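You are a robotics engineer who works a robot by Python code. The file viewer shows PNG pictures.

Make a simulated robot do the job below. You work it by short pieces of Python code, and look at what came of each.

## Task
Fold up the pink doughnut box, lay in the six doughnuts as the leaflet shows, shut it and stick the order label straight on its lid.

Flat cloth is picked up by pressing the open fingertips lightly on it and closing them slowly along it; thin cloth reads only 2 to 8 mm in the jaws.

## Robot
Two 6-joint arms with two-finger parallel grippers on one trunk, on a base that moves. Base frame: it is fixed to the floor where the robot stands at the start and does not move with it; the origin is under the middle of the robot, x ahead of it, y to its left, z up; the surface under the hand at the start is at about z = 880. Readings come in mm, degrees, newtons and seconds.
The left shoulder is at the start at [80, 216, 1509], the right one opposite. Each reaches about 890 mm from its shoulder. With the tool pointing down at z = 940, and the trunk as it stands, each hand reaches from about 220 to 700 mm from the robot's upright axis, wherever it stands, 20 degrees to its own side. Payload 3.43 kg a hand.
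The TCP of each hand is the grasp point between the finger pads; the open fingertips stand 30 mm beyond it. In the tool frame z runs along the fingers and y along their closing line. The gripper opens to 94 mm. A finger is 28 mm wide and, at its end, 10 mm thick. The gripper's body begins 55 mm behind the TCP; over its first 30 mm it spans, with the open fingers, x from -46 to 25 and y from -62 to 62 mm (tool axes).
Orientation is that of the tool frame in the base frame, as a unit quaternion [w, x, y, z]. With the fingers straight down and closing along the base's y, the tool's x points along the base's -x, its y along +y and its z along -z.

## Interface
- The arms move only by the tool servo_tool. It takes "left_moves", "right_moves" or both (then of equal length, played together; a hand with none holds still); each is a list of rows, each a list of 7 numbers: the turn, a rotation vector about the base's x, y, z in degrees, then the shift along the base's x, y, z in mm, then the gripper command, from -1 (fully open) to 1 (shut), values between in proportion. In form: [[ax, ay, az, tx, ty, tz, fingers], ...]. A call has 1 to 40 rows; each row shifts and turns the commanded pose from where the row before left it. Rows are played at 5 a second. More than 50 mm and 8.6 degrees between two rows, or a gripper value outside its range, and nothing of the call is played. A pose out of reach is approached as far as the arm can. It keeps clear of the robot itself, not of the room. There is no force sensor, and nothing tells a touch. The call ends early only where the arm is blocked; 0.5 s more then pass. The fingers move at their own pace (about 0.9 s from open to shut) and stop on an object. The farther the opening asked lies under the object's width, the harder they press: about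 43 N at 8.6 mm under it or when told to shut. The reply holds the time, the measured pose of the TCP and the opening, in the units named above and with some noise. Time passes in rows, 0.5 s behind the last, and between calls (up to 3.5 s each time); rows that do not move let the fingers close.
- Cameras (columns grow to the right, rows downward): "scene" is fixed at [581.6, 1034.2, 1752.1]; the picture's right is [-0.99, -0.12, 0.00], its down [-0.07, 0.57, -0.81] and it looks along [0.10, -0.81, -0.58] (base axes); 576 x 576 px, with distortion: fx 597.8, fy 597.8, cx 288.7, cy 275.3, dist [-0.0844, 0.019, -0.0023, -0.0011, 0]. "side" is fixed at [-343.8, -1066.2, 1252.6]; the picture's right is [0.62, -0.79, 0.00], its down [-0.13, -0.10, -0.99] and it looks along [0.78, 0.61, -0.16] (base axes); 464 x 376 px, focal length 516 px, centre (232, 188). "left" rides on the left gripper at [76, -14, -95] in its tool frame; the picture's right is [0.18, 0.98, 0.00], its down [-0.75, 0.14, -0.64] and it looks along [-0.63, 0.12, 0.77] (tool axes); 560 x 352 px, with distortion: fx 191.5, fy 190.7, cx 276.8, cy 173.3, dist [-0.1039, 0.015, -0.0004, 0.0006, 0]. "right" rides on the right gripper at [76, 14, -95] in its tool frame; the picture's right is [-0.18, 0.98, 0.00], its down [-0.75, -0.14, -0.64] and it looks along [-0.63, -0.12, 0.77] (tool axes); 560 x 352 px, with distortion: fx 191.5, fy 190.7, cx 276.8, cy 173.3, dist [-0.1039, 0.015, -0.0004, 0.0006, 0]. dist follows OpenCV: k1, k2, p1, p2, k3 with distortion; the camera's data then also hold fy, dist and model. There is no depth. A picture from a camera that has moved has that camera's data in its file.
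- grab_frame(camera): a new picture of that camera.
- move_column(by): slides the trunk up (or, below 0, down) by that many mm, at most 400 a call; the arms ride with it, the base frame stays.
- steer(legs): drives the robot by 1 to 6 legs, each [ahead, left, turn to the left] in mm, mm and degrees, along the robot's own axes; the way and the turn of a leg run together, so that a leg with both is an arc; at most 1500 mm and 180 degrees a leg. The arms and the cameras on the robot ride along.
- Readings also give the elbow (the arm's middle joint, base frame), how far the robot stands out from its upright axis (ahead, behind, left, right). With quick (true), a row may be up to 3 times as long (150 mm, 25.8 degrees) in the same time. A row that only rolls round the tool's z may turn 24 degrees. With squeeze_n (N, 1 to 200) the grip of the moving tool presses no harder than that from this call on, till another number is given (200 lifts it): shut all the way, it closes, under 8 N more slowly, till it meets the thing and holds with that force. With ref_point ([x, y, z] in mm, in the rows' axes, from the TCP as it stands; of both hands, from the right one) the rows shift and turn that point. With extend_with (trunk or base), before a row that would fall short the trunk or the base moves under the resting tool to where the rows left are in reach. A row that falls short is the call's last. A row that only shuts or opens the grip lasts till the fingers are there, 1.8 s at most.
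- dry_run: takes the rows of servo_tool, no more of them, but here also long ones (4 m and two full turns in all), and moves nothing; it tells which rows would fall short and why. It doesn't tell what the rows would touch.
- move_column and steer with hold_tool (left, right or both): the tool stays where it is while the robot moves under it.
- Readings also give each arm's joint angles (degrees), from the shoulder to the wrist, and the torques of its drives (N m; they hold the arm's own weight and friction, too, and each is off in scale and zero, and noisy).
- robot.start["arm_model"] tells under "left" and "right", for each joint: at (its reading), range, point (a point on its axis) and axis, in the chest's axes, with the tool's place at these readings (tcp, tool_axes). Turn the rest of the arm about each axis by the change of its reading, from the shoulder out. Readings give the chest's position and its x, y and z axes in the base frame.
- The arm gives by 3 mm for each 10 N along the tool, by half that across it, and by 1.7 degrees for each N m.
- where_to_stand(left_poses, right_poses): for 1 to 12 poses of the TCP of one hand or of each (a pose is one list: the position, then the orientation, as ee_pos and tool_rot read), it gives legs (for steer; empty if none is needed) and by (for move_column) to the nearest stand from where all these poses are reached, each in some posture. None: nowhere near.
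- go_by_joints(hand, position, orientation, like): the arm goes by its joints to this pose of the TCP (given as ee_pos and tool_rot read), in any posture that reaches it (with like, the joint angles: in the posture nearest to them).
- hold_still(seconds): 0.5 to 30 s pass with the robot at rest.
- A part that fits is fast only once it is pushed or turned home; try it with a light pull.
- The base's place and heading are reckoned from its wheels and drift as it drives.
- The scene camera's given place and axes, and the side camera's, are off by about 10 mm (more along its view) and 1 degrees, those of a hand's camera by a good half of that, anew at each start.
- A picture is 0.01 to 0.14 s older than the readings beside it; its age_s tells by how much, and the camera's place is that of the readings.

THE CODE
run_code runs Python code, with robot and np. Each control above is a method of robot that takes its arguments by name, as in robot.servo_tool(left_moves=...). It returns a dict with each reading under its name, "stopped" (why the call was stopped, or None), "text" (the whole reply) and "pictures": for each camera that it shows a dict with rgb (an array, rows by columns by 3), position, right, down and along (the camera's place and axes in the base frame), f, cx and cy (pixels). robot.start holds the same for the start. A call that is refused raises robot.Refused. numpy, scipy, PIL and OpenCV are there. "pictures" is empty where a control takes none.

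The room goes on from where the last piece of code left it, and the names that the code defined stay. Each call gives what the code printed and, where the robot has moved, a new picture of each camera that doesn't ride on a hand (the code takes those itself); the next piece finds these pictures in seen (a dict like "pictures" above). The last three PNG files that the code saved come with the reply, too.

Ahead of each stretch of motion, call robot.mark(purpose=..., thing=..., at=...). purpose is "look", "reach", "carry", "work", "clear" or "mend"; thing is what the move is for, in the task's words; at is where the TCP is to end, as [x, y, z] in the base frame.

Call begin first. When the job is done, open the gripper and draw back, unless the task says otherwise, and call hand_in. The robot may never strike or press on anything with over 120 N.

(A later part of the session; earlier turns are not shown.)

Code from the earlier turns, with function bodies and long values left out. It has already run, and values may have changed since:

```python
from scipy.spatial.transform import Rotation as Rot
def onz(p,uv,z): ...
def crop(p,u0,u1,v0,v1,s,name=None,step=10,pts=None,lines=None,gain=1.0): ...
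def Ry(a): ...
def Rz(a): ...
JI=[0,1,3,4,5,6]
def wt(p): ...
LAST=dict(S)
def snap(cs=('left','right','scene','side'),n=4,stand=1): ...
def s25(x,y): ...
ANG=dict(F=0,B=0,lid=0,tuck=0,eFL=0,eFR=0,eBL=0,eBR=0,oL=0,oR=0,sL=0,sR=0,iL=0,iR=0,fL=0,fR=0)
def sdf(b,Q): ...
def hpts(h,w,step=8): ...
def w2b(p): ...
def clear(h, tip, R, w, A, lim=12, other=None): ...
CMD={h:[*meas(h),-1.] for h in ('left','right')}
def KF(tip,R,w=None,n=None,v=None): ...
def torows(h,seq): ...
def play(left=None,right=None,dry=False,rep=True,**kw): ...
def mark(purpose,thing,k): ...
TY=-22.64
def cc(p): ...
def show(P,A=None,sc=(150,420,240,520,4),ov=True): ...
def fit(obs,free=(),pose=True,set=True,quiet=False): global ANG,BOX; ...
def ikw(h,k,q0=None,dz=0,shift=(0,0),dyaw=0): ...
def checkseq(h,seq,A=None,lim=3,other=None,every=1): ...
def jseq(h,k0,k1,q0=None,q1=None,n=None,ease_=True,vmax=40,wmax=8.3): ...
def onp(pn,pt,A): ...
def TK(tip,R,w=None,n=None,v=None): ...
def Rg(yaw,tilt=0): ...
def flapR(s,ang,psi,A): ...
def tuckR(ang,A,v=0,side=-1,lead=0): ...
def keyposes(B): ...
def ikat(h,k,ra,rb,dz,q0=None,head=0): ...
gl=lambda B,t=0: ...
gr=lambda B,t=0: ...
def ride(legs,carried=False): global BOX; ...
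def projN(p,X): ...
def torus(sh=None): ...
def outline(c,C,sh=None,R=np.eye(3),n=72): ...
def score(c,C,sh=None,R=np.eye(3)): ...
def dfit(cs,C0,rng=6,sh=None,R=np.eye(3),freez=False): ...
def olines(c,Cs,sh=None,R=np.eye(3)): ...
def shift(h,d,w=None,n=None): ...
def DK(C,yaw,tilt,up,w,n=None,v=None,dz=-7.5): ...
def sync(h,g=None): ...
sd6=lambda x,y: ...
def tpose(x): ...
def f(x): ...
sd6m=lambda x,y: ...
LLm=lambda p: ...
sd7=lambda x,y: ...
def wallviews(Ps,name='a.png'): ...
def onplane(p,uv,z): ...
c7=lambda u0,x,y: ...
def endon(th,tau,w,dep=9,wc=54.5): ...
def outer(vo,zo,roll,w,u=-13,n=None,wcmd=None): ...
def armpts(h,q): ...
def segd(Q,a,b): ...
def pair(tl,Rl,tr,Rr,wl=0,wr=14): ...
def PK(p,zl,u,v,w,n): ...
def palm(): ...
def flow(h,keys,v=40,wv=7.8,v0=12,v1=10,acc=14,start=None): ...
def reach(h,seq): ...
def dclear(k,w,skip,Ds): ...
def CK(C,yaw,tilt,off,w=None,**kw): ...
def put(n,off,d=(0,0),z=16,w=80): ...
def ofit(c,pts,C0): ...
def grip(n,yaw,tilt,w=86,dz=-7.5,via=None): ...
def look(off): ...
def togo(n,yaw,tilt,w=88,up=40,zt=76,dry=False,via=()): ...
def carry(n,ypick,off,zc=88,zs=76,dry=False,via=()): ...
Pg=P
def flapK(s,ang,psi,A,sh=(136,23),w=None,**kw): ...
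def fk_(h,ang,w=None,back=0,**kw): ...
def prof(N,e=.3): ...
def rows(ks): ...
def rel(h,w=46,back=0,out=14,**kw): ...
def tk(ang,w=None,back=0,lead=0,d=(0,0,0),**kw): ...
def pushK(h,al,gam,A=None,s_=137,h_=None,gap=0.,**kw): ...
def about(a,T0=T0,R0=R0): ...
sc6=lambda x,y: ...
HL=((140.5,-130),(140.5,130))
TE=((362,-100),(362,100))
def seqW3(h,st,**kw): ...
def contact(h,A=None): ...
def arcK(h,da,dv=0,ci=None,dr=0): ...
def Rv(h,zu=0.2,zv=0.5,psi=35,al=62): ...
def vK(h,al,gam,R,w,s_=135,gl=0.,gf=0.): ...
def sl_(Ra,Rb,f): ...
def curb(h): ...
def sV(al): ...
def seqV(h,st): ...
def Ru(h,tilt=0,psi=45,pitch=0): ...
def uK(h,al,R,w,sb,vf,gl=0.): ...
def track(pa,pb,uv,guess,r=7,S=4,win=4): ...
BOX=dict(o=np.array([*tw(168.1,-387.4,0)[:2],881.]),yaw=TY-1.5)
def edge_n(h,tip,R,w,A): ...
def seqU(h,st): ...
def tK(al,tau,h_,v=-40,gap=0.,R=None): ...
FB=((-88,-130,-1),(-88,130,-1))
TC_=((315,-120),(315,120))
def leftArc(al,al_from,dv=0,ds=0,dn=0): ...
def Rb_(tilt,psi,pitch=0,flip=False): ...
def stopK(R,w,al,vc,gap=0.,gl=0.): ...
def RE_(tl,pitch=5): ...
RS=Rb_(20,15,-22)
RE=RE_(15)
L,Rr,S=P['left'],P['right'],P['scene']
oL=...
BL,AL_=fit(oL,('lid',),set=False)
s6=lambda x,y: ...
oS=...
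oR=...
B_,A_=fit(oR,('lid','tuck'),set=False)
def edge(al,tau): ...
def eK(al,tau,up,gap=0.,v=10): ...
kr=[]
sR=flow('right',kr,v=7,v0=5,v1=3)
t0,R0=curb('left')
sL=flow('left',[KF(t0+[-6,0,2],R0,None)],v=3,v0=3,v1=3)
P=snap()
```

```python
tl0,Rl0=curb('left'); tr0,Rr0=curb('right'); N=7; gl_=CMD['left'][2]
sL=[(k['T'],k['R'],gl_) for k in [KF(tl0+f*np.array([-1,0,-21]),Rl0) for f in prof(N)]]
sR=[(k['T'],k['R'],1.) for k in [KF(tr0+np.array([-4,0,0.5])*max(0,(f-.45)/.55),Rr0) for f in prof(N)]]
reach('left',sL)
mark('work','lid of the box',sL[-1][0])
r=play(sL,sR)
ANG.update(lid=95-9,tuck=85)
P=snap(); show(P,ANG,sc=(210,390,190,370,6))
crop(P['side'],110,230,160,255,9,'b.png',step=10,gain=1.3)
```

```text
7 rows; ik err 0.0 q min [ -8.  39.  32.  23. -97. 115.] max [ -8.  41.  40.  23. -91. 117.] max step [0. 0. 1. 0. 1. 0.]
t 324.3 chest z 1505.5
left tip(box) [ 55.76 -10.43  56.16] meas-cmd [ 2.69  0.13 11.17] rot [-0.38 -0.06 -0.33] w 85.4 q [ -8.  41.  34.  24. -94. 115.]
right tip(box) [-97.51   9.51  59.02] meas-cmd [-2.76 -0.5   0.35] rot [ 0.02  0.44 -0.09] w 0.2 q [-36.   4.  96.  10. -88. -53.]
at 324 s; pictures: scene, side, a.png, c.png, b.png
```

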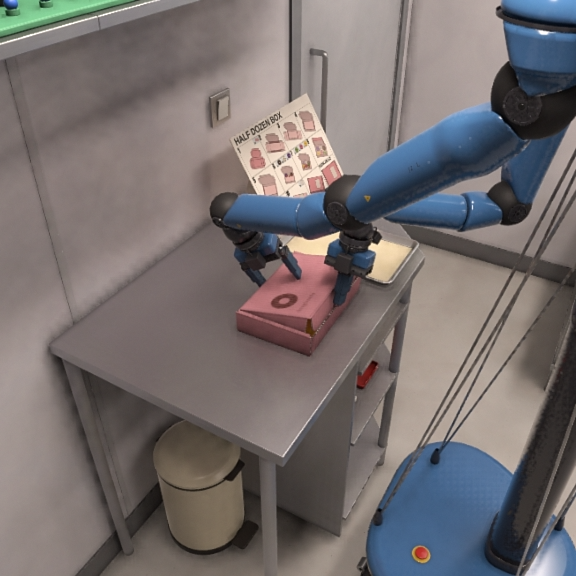

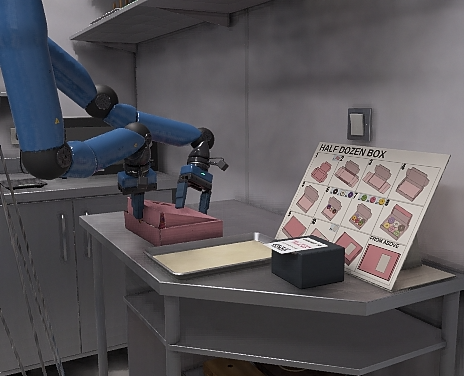

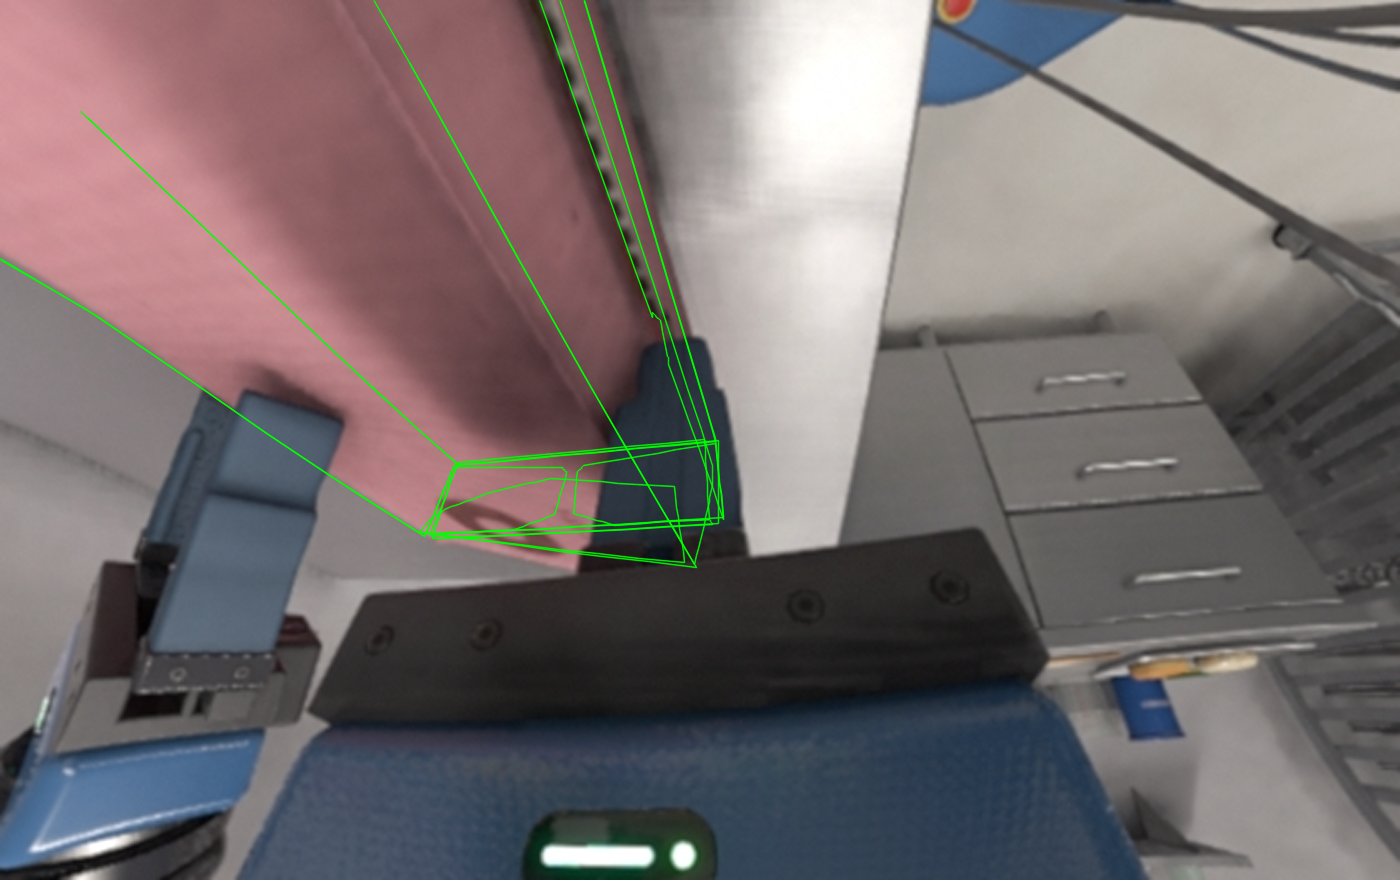

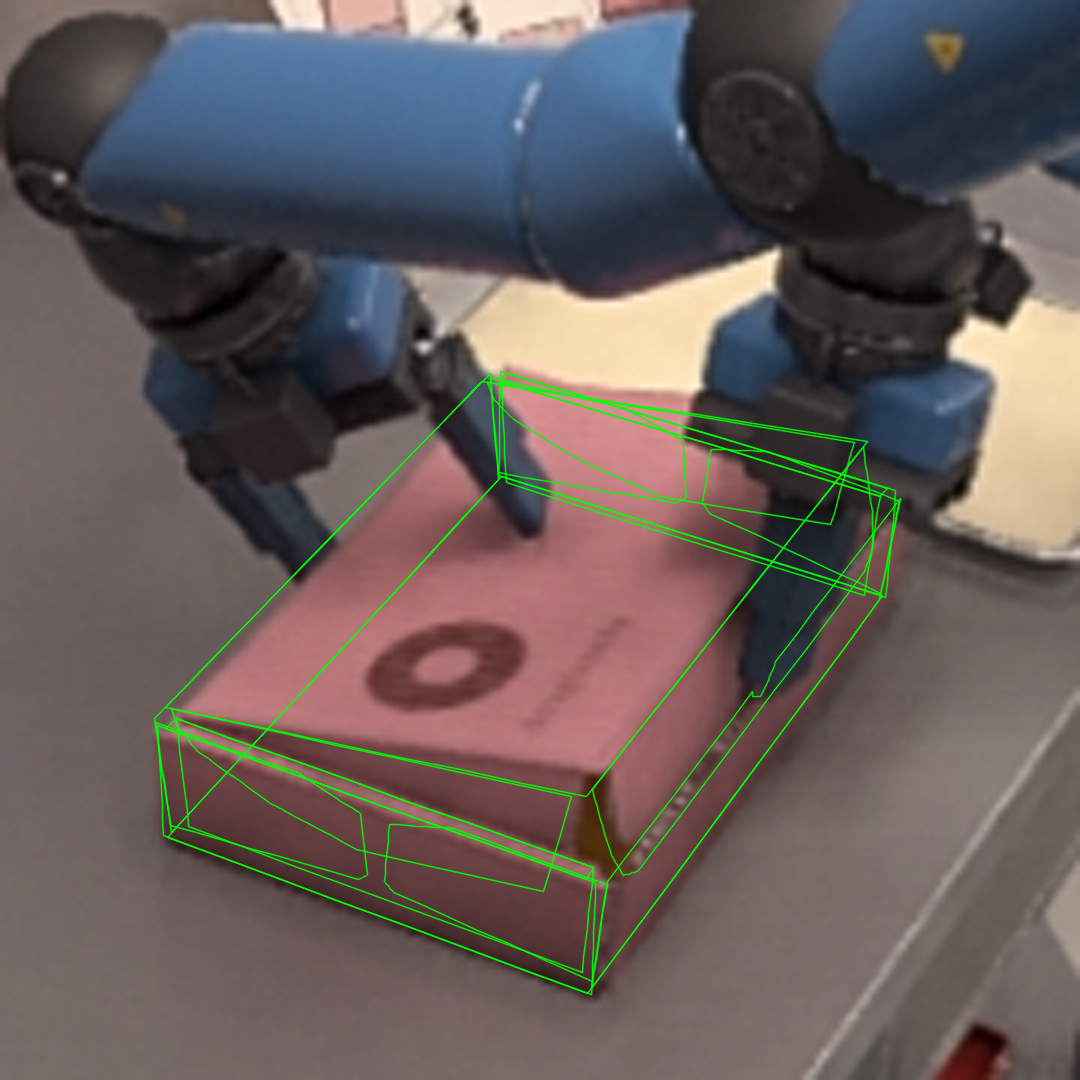

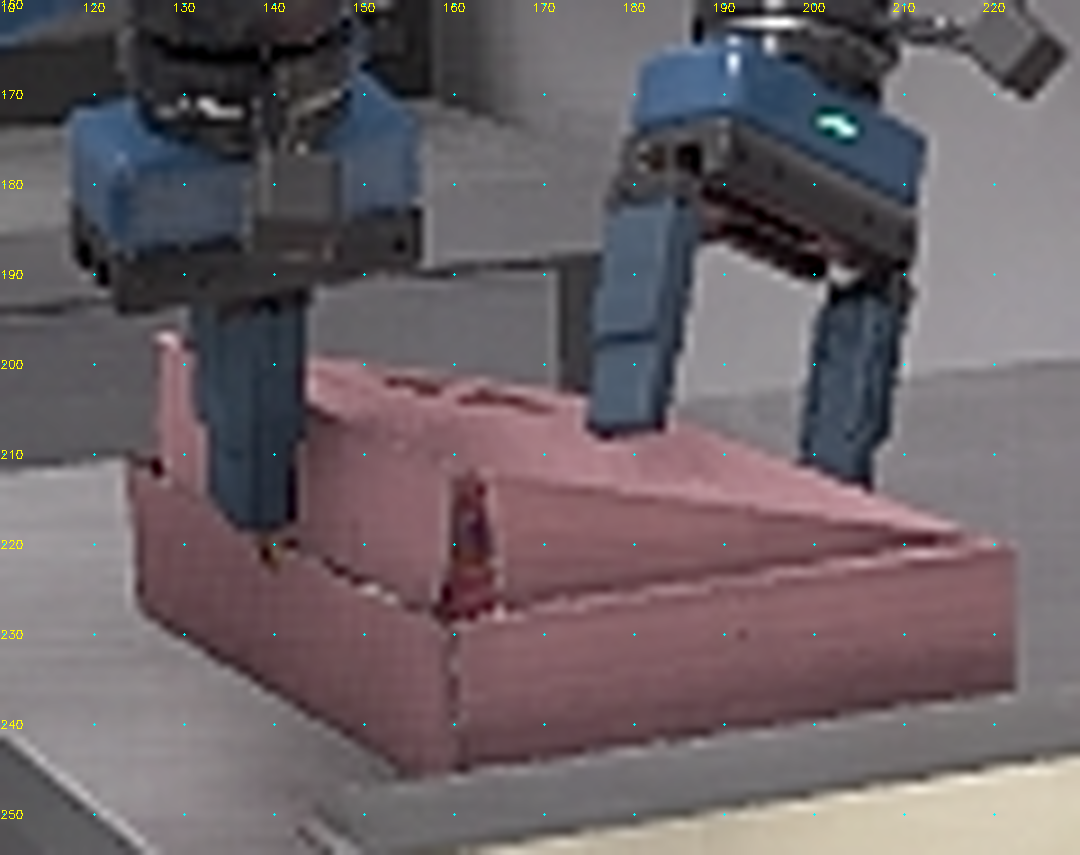

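```python
tr0,Rr0=curb('right')
ks=[KF([-107,10,72],Rr0,0),KF([-100,10,104],Rr0,0),KF([-66,10,103],Rr0,0),KF([-63,10,88],Rr0,0),KF([-65,10,52],Rr0,0)]
for k,r_,v_ in zip(ks,(8,14,10,4,4),(10,14,14,10,6)): k['r']=r_; k['v']=v_
sR=flow('right',ks,v=14,v0=6,v1=3,acc=6); reach('right',sR)
checkseq('right',sR,dict(ANG,lid=95-12.5,tuck=88),lim=3)
print(pair(curb('left')[0],RS,np.array([-65,10,52.]),Rr0,0,14)[:5],pair(curb('left')[0],RS,np.array([-66,10,103.]),Rr0,0,14)[:5])
mark('work','lid of the box',sR[-1][0])
r=play(None,sR)
ANG.update(lid=95,tuck=84)
P=snap(); show(P,ANG,sc=(210,390,190,370,6))
crop(P['side'],110,230,160,255,9,'b.png',step=10,gain=1.3)
```

```text
15 rows; ik err 0.0 q min [-37.   3.  90.   9. -95. -56.] max [-34.   9. 103.  10. -86. -52.] max step [1. 2. 2. 0. 2. 1.]
7 [('lid', 'tip+', -0.7), ('lid', 'tip-', 3.0)]
8 [('lid', 'tip+', -3.1), ('lid', 'tip-', -2.6)]
9 [('lid', 'tip+', -2.5), ('lid', 'tip-', -2.3), ('tuck', 'tip+', 2.5)]
10 [('lid', 'tip+', -1.7), ('lid', 'tip-', -1.5), ('tuck', 'tip+', 1.5)]
11 [('lid', 'tip+', -0.9), ('lid', 'fing+', -0.3), ('lid', 'tip-', -0.7), ('lid', 'fing-', 2.1), ('tuck', 'tip+', 0.9), ('tuck', 'fing+', -1.1)]
12 [('lid', 'tip+', -0.2), ('lid', 'fing+', -4.0), ('lid', 'tip-', 0.0), ('lid', 'fing-', -2.6), ('tuck', 'tip+', 0.6), ('tuck', 'fing+', -4.0)]
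13 [('lid', 'tip+', 2.6), ('lid', 'fing+', -4.8), ('lid', 'tip-', 1.1), ('lid', 'fing-', -3.4), ('tuck', 'tip+', 2.1), ('tuck', 'fing+', -4.8)]
14 [('lid', 'fing+', -5.4), ('lid', 'fing-', -4.0), ('tuck', 'tip+', 2.8), ('tuck', 'fing+', -5.5)]
('body', np.float64(38.6), 128, 70, 74) ('body', np.float64(59.7), 157, 56, 65)
t 327.8 chest z 1505.7
left tip(box) [ 55.8  -10.31  47.3 ] meas-cmd [2.24 0.2  2.52] rot [-0.05 -0.96  0.13] w 83.4 q [ -8.  40.  35.  23. -92. 116.]
right tip(box) [-64.22   9.93  54.27] meas-cmd [ 0.78 -0.1   2.27] rot [ 0.06  0.03 -0.12] w 0.2 q [-34.   8.  91.  10. -86. -56.]
at 328 s; pictures: scene, side, a.png, c.png, b.png
```

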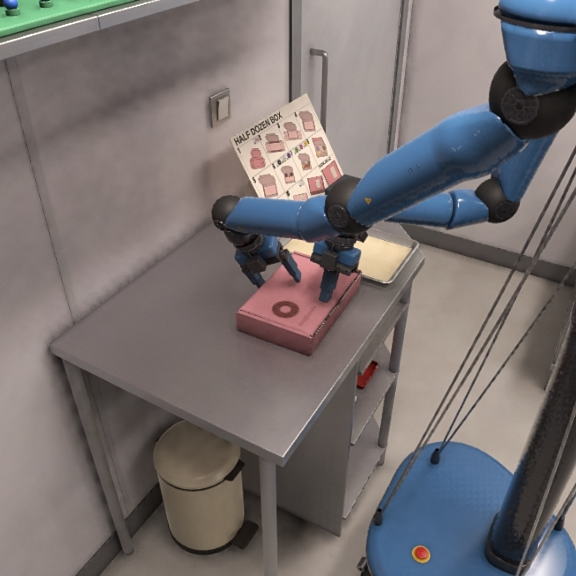

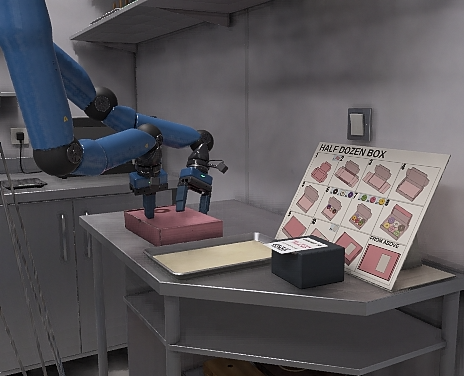

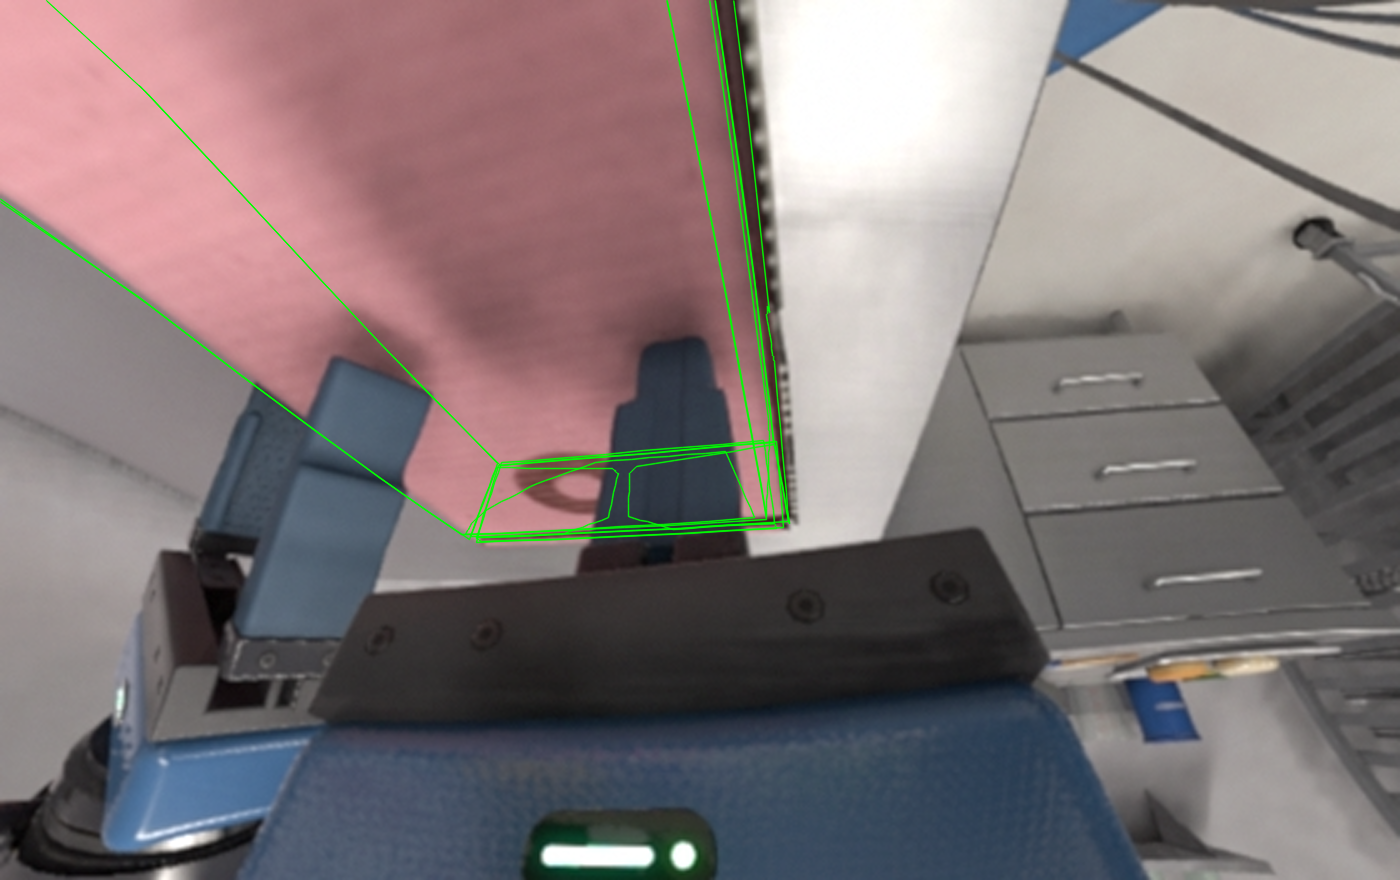

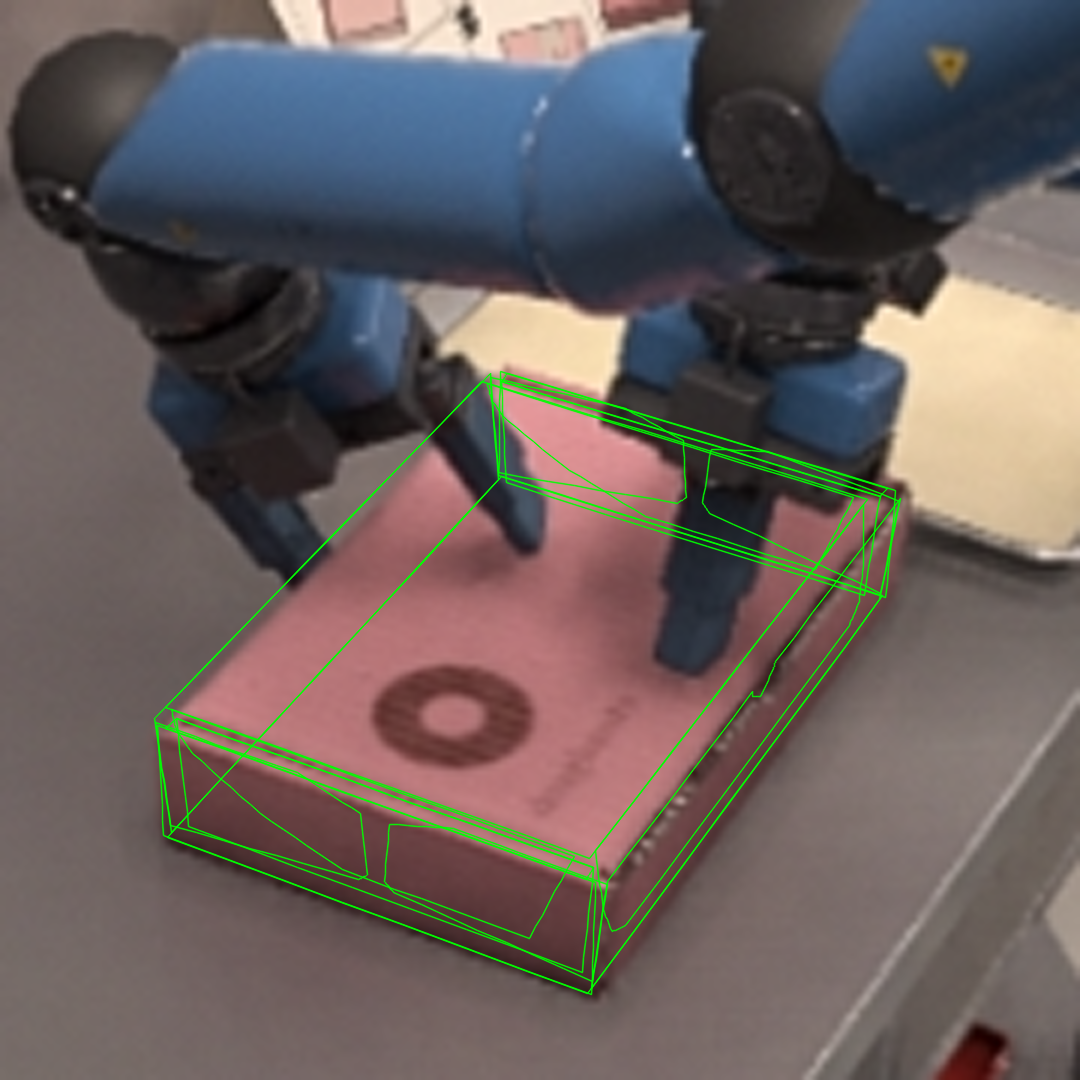

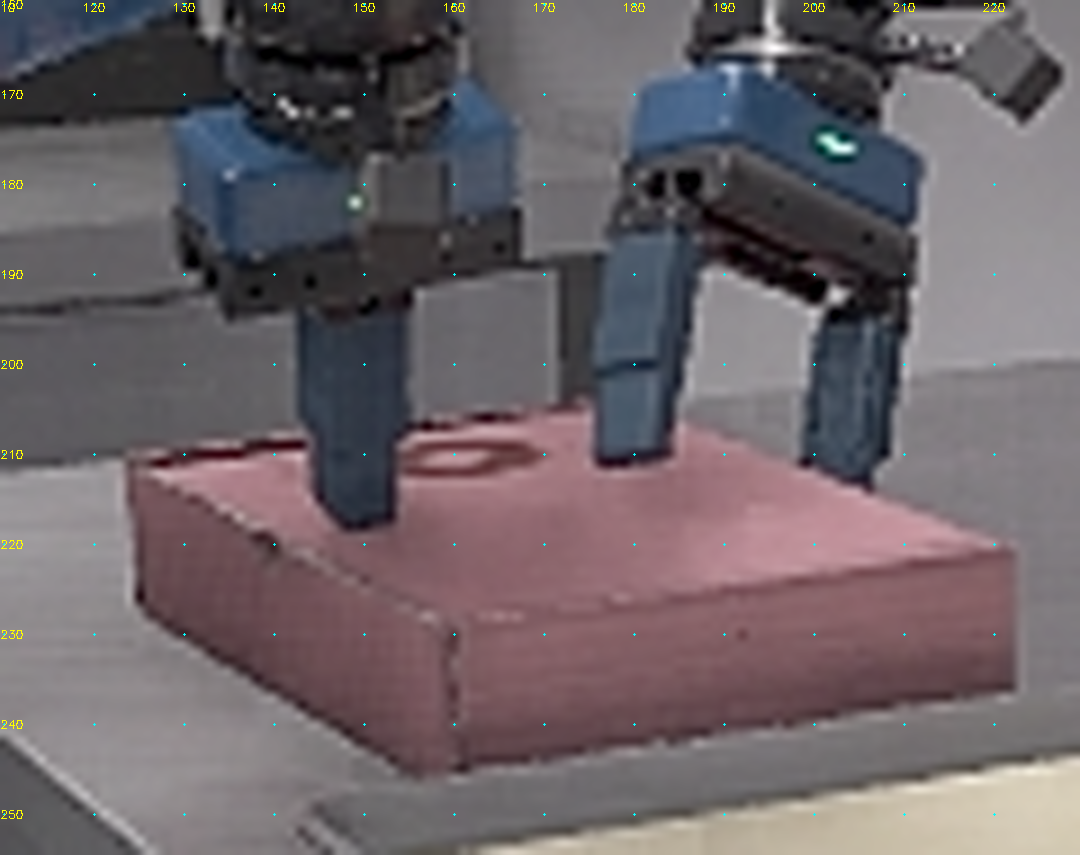

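```python
Rh=np.c_[[0,-1,0],[0,0,-1],[1,0,0.]]; RG=Rz(-3.3)@Rh
for tp in ((150,-870,73),(222,-874,73),(205,-873,110)):
    k=TK(tp,RG,30); q,e=ikw('right',k,LAST['right_joint angles']); print(tp,k['T'].round(),round(e,1),q[JI].round())
k=KF([-32,-40,65],Ry(10)@Rh); q,e=ikw('right',k,q); print((Ry(10)@Rh)[:,2],round(e,1),q[JI].round())
kk=[TK((222,-874,73),RG),TK((150,-870,73),RG),KF([-32,-40,65],Ry(10)@Rh)]
quat=lambda R:list(np.roll(Rot.from_matrix(R).as_quat(),1))
print(robot.where_to_stand(right_poses=[[*map(float,k['T']),*map(float,quat(k['R']))] for k in kk])['text'])
crop(Pg if 'rgb' in Pg else Pg['right'],0,560,0,352,2.5,'a.png',step=0)
crop(P['side'],230,464,130,310,6,'b.png',step=0,gain=1.2)
crop(P['scene'],290,440,150,300,7,'c.png',step=0)
```

```text
(150, -870, 73) [ 442. -466.  954.] 0.0 [ 51.  -8.  69. -66.  54. -37.]
(222, -874, 73) [ 507. -497.  954.] 0.0 [ 41.   1.  60. -57.  46. -43.]
(205, -873, 110) [ 491. -490.  991.] 0.0 [ 43.  -5.  74. -66.  44. -32.]
[ 0.98  0.   -0.17] 0.0 [ -56.   -5.   73.   86.   54. -160.]
legs: [[-75.0, 0.0, 0.0]]
by: -200.0
at 328 s; pictures: scene, side, a.png, b.png, c.png
```

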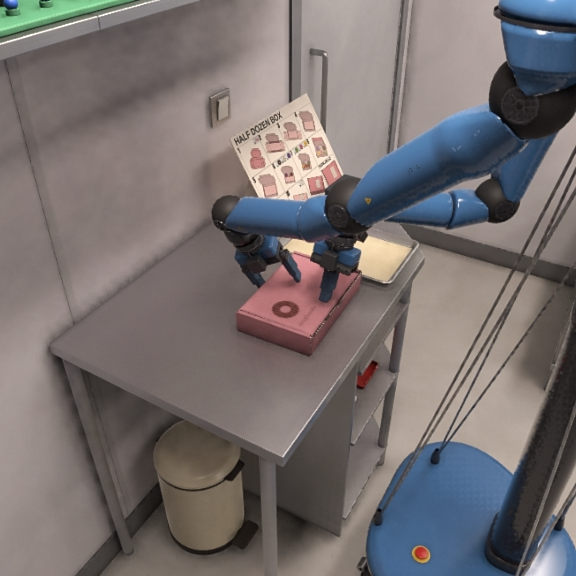

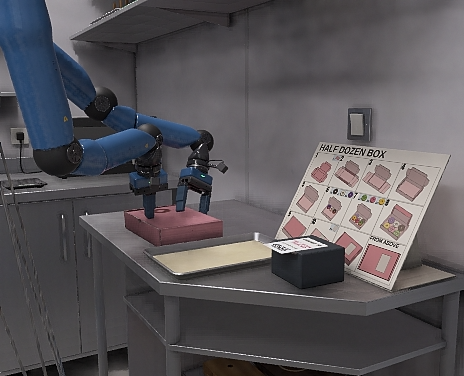

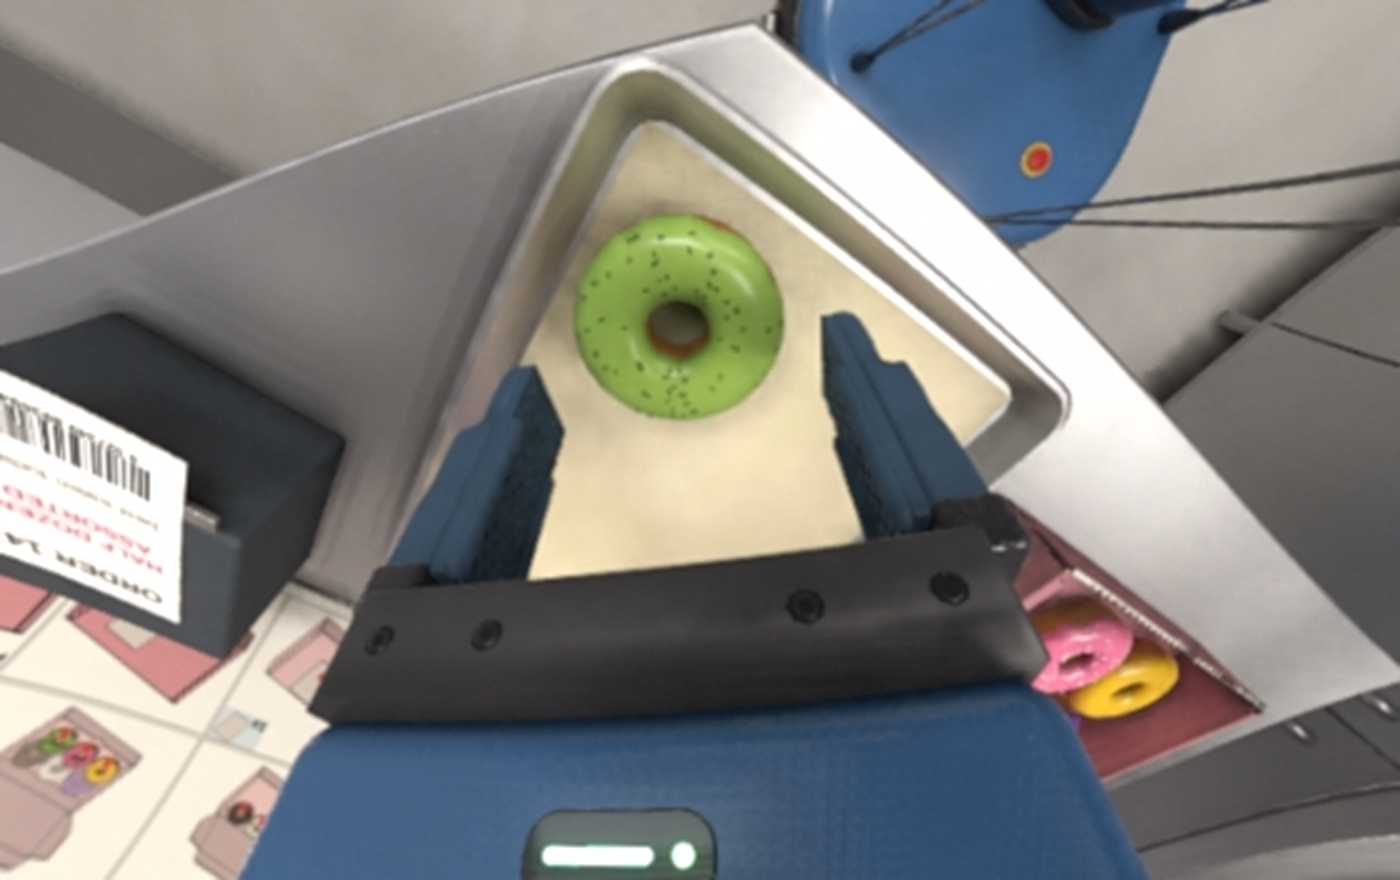

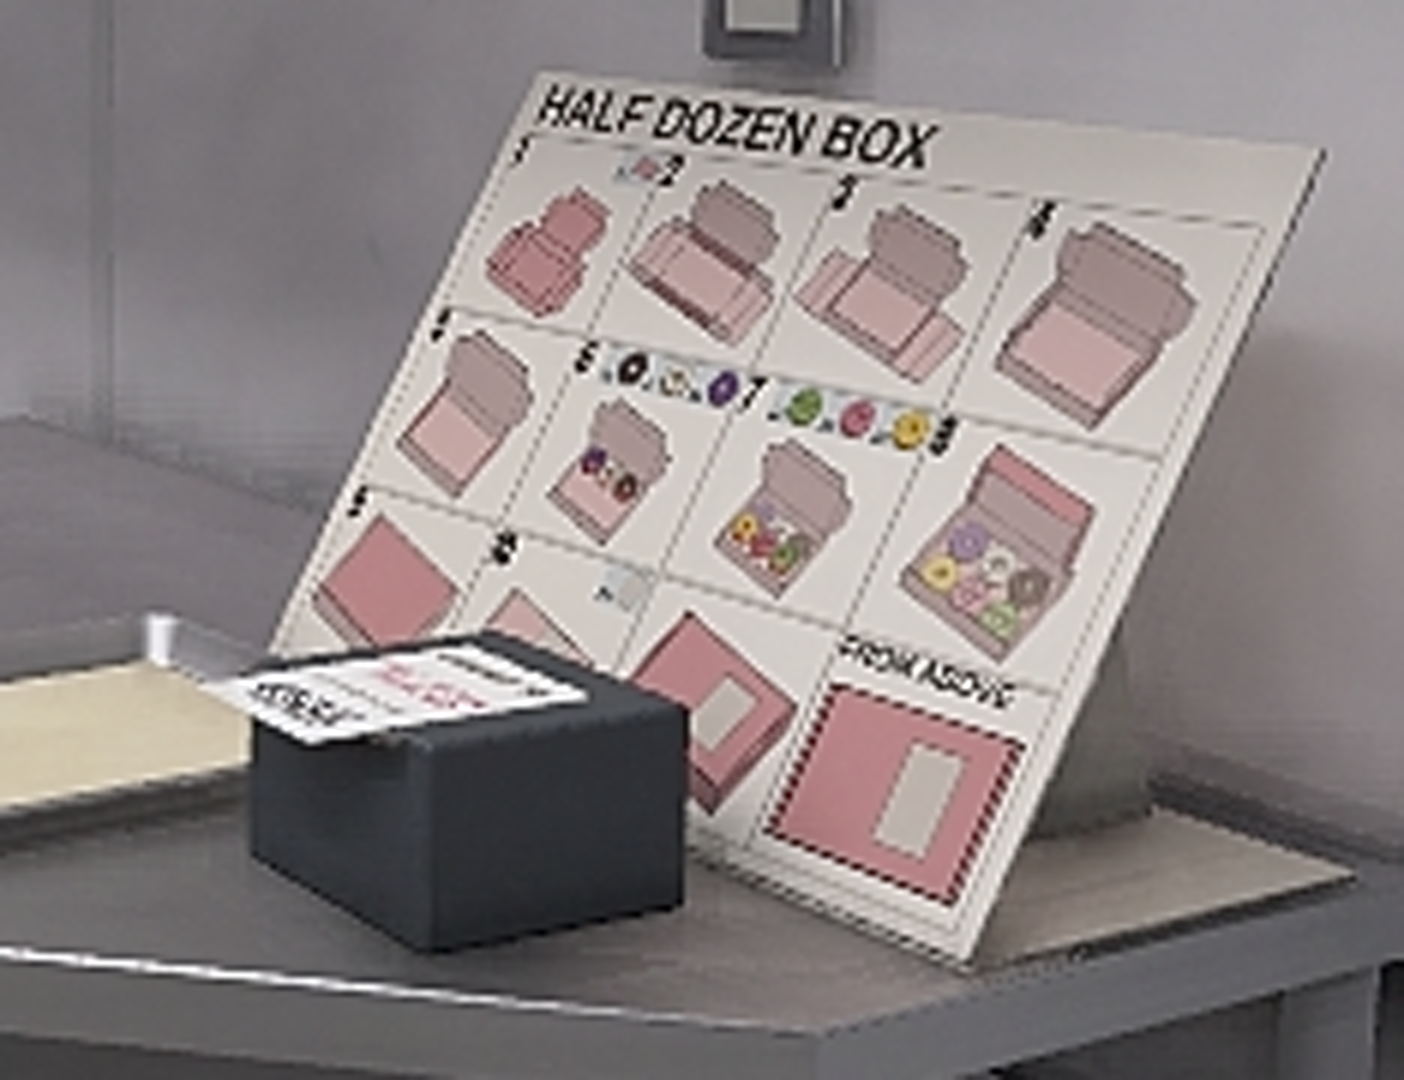

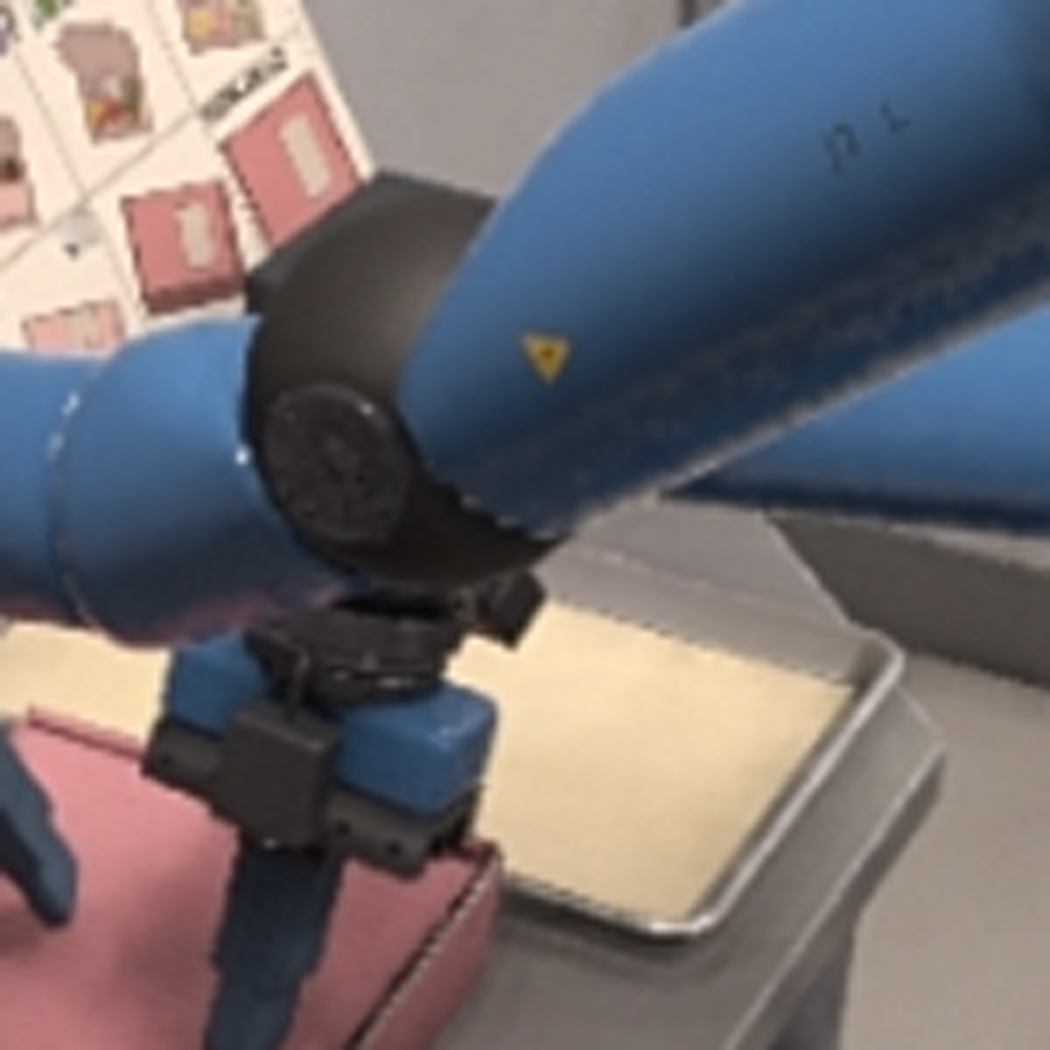

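```python
tr0,Rr0=curb('right')
sR=flow('right',[KF([-72,-8,100],Rr0,0)],v=14,v0=5,v1=10,acc=6)
mark('clear','lid of the box',sR[-1][0])
r=play(None,sR)
P=snap(); show(P,ANG,sc=(210,390,190,370,6),ov=False)
crop(P['side'],110,230,160,255,9,'b.png',step=10,gain=1.3)
```

```text
t 329.2 chest z 1505.7
left tip(box) [ 54.76 -10.01  45.26] meas-cmd [1.39 0.46 0.44] rot [ 0.   -0.57  0.08] w 83.3 q [ -8.  40.  35.  23. -92. 115.]
right tip(box) [-70.27  -7.19 101.97] meas-cmd [1.72 0.76 1.95] rot [ 0.11 -0.01 -0.08] w 0.2 q [-32.   6. 102.  10. -95. -56.]
at 329 s; pictures: scene, side, a.png, c.png, b.png
```

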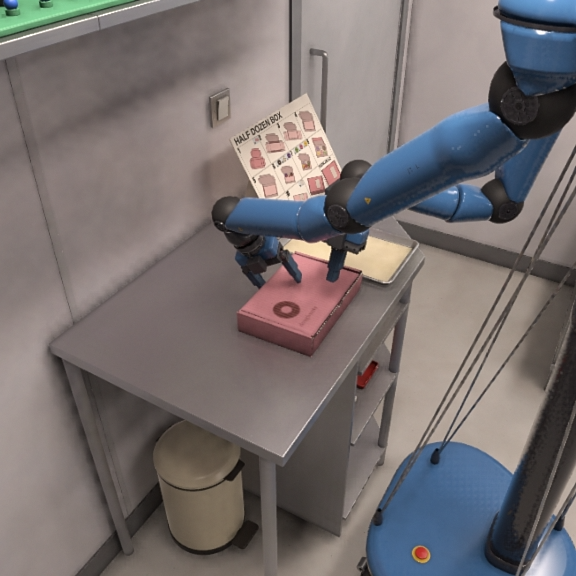

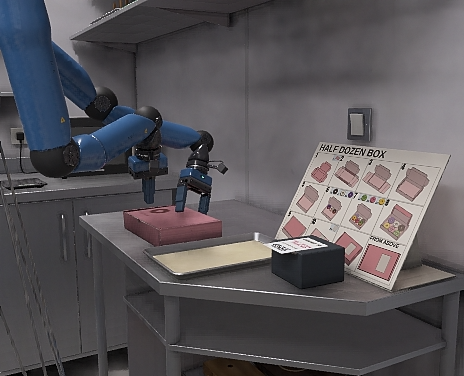

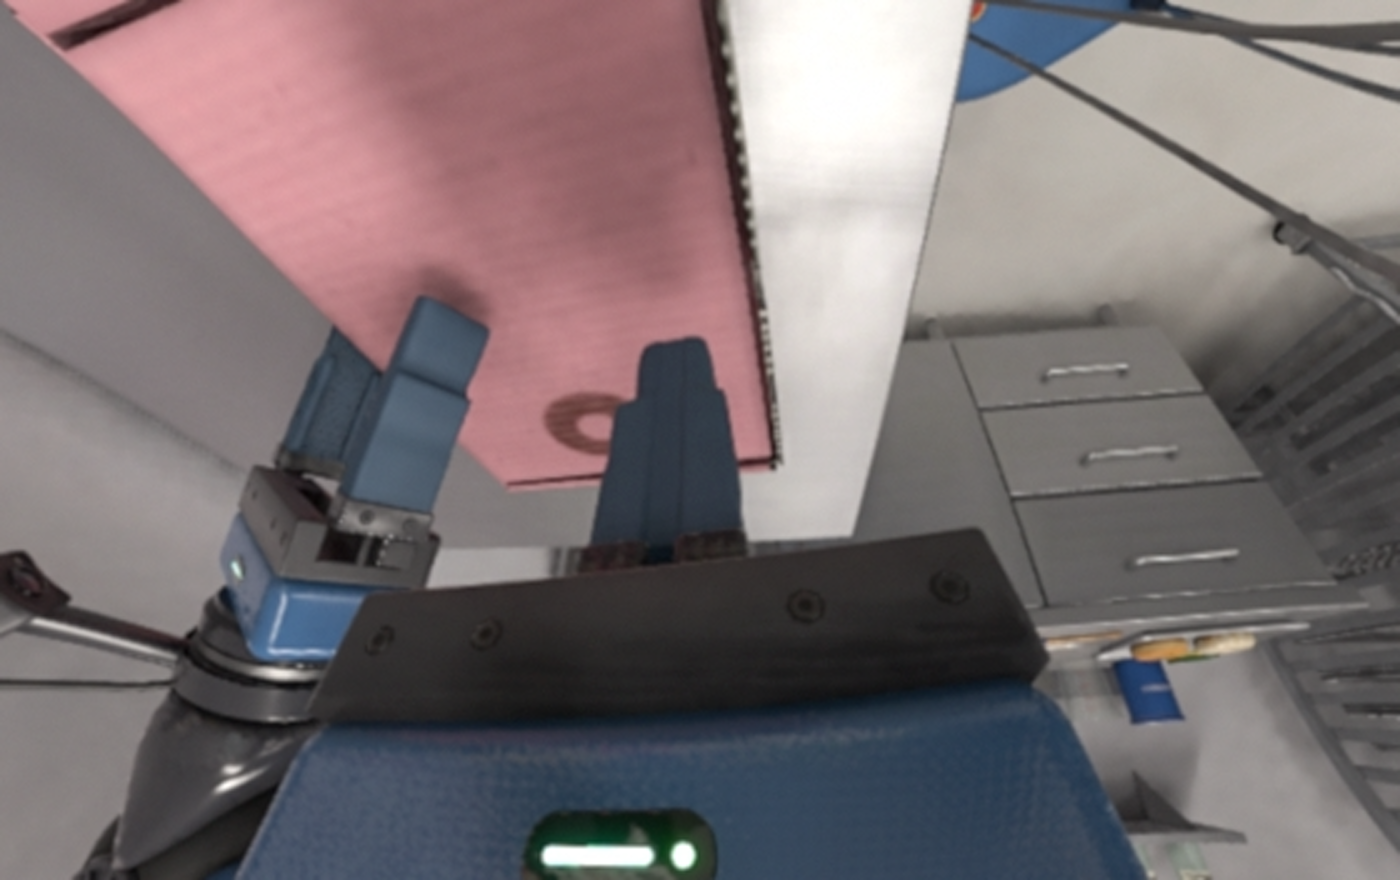

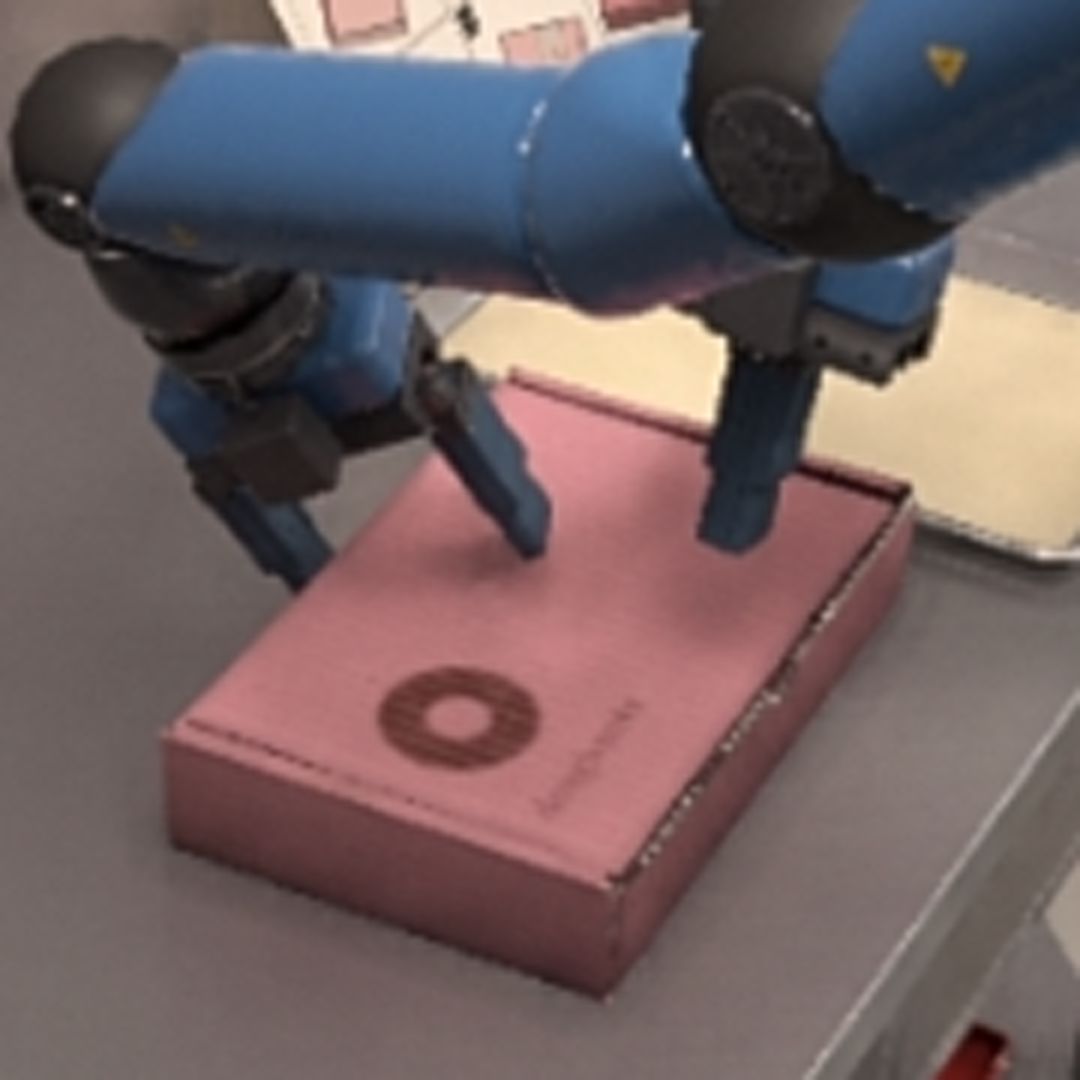

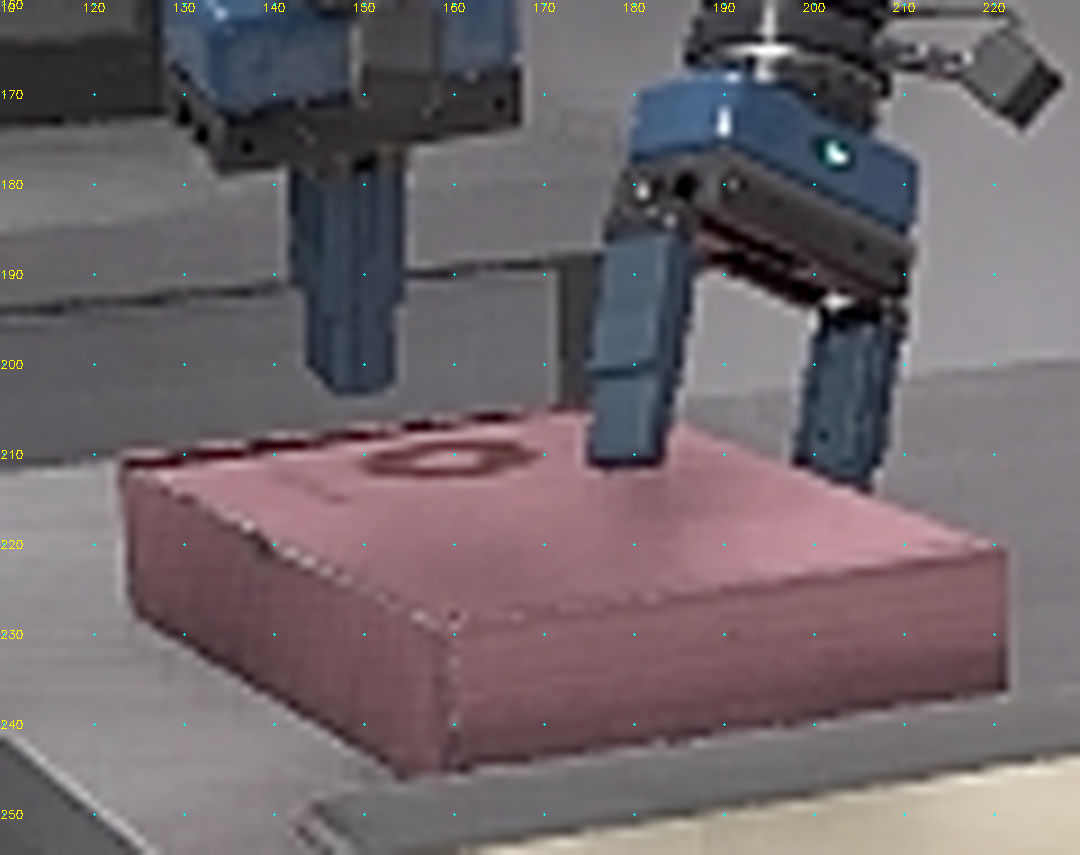

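```python
def hand_t(h,T,R,g):
    X=T+hpts(h,(1-g)*47)@R.T
    return np.array([wt(p) for p in X[::3]])
def obst(h,seq,every=1,label=None):
    O={'box':((80,275),(-520,-245),(-2,56)),'tray':((25,365),(-800,-545),(-2,27)),'printer':((230,365),(-935,-815),(-2,74)),'table':((0,590),(-1300,0),(-30,-1.5))}
    for i,(T,R,g) in enumerate(seq):
        if i%every and i<len(seq)-1: continue
        X=hand_t(h,T,R,g); print(i,wt(T+30*R[:,2]).round(),(Rz(-TY)@R[:,2]).round(2),{k:round(float(sdf(np.array(b,float),X).min())) for k,b in O.items()})
kP=TK((168,-871,76),RG,28)
qP,e=ikw('right',kP,np.array([45,0,0,65,-60,50,-40.])); print(qP,e)
sJ=jseq('right',None,kP,q1=qP,vmax=45,wmax=8.2); print(len(sJ)); obst('right',sJ,2)
r_=robot.dry_run(right_moves=torows('right',sJ)); print(r_['text'])
# tray's right rim from a stored picture
pg=Pg if 'rgb' in Pg else Pg['right']
for uv in ((598,88),(500,275),(420,470)): print(wt(onz(cc(pg),s25(*uv),881+22)).round())
```

```text
[ 48.47  -6.44   0.    67.82 -64.16  51.4  -37.81] 6.493133980883868e-06
22
0 [ 134. -410.   93.] [ 0.16  0.25 -0.95] {'box': 34, 'tray': 137, 'printer': 306, 'table': 91}
2 [ 192. -461.   81.] [ 0.34  0.2  -0.92] {'box': 21, 'tray': 87, 'printer': 254, 'table': 79}
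4 [ 247. -531.   75.] [ 0.52  0.09 -0.85] {'box': 14, 'tray': 43, 'printer': 192, 'table': 71}
6 [ 288. -616.   76.] [ 0.68 -0.05 -0.73] {'box': 71, 'tray': 41, 'printer': 127, 'table': 70}
8 [ 308. -702.   84.] [ 0.79 -0.18 -0.58] {'box': 125, 'tray': 46, 'printer': 79, 'table': 74}
10 [ 309. -778.   95.] [ 0.86 -0.28 -0.42] {'box': 179, 'tray': 49, 'printer': 29, 'table': 77}
12 [ 294. -835.  103.] [ 0.91 -0.33 -0.27] {'box': 203, 'tray': 41, 'printer': 12, 'table': 69}
14 [ 269. -870.  106.] [ 0.94 -0.31 -0.15] {'box': 237, 'tray': 37, 'printer': 13, 'table': 60}
16 [ 240. -885.  101.] [ 0.96 -0.26 -0.07] {'box': 272, 'tray': 34, 'printer': 7, 'table': 49}
18 [ 209. -886.   92.] [ 0.98 -0.18 -0.03] {'box': 297, 'tray': 33, 'printer': 20, 'table': 36}
20 [ 181. -877.   81.] [ 1.   -0.1  -0.01] {'box': 300, 'tray': 27, 'printer': 48, 'table': 23}
21 [ 168. -871.   76.] [ 1.   -0.06 -0.  ] {'box': 300, 'tray': 25, 'printer': 61, 'table': 18}
right hand would fall short: row 14, 15, 16 (row 14: the arm can't take that pose from this posture; short by 6.0 mm and 1.0 degrees; another posture of the arm reaches the last pose; with extend_with the robot looks for a place from which the rows are in reach)
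[  43. -770.   22.]
[ 109. -772.   22.]
[ 210. -772.   22.]
at 329 s; pictures: scene, side
```

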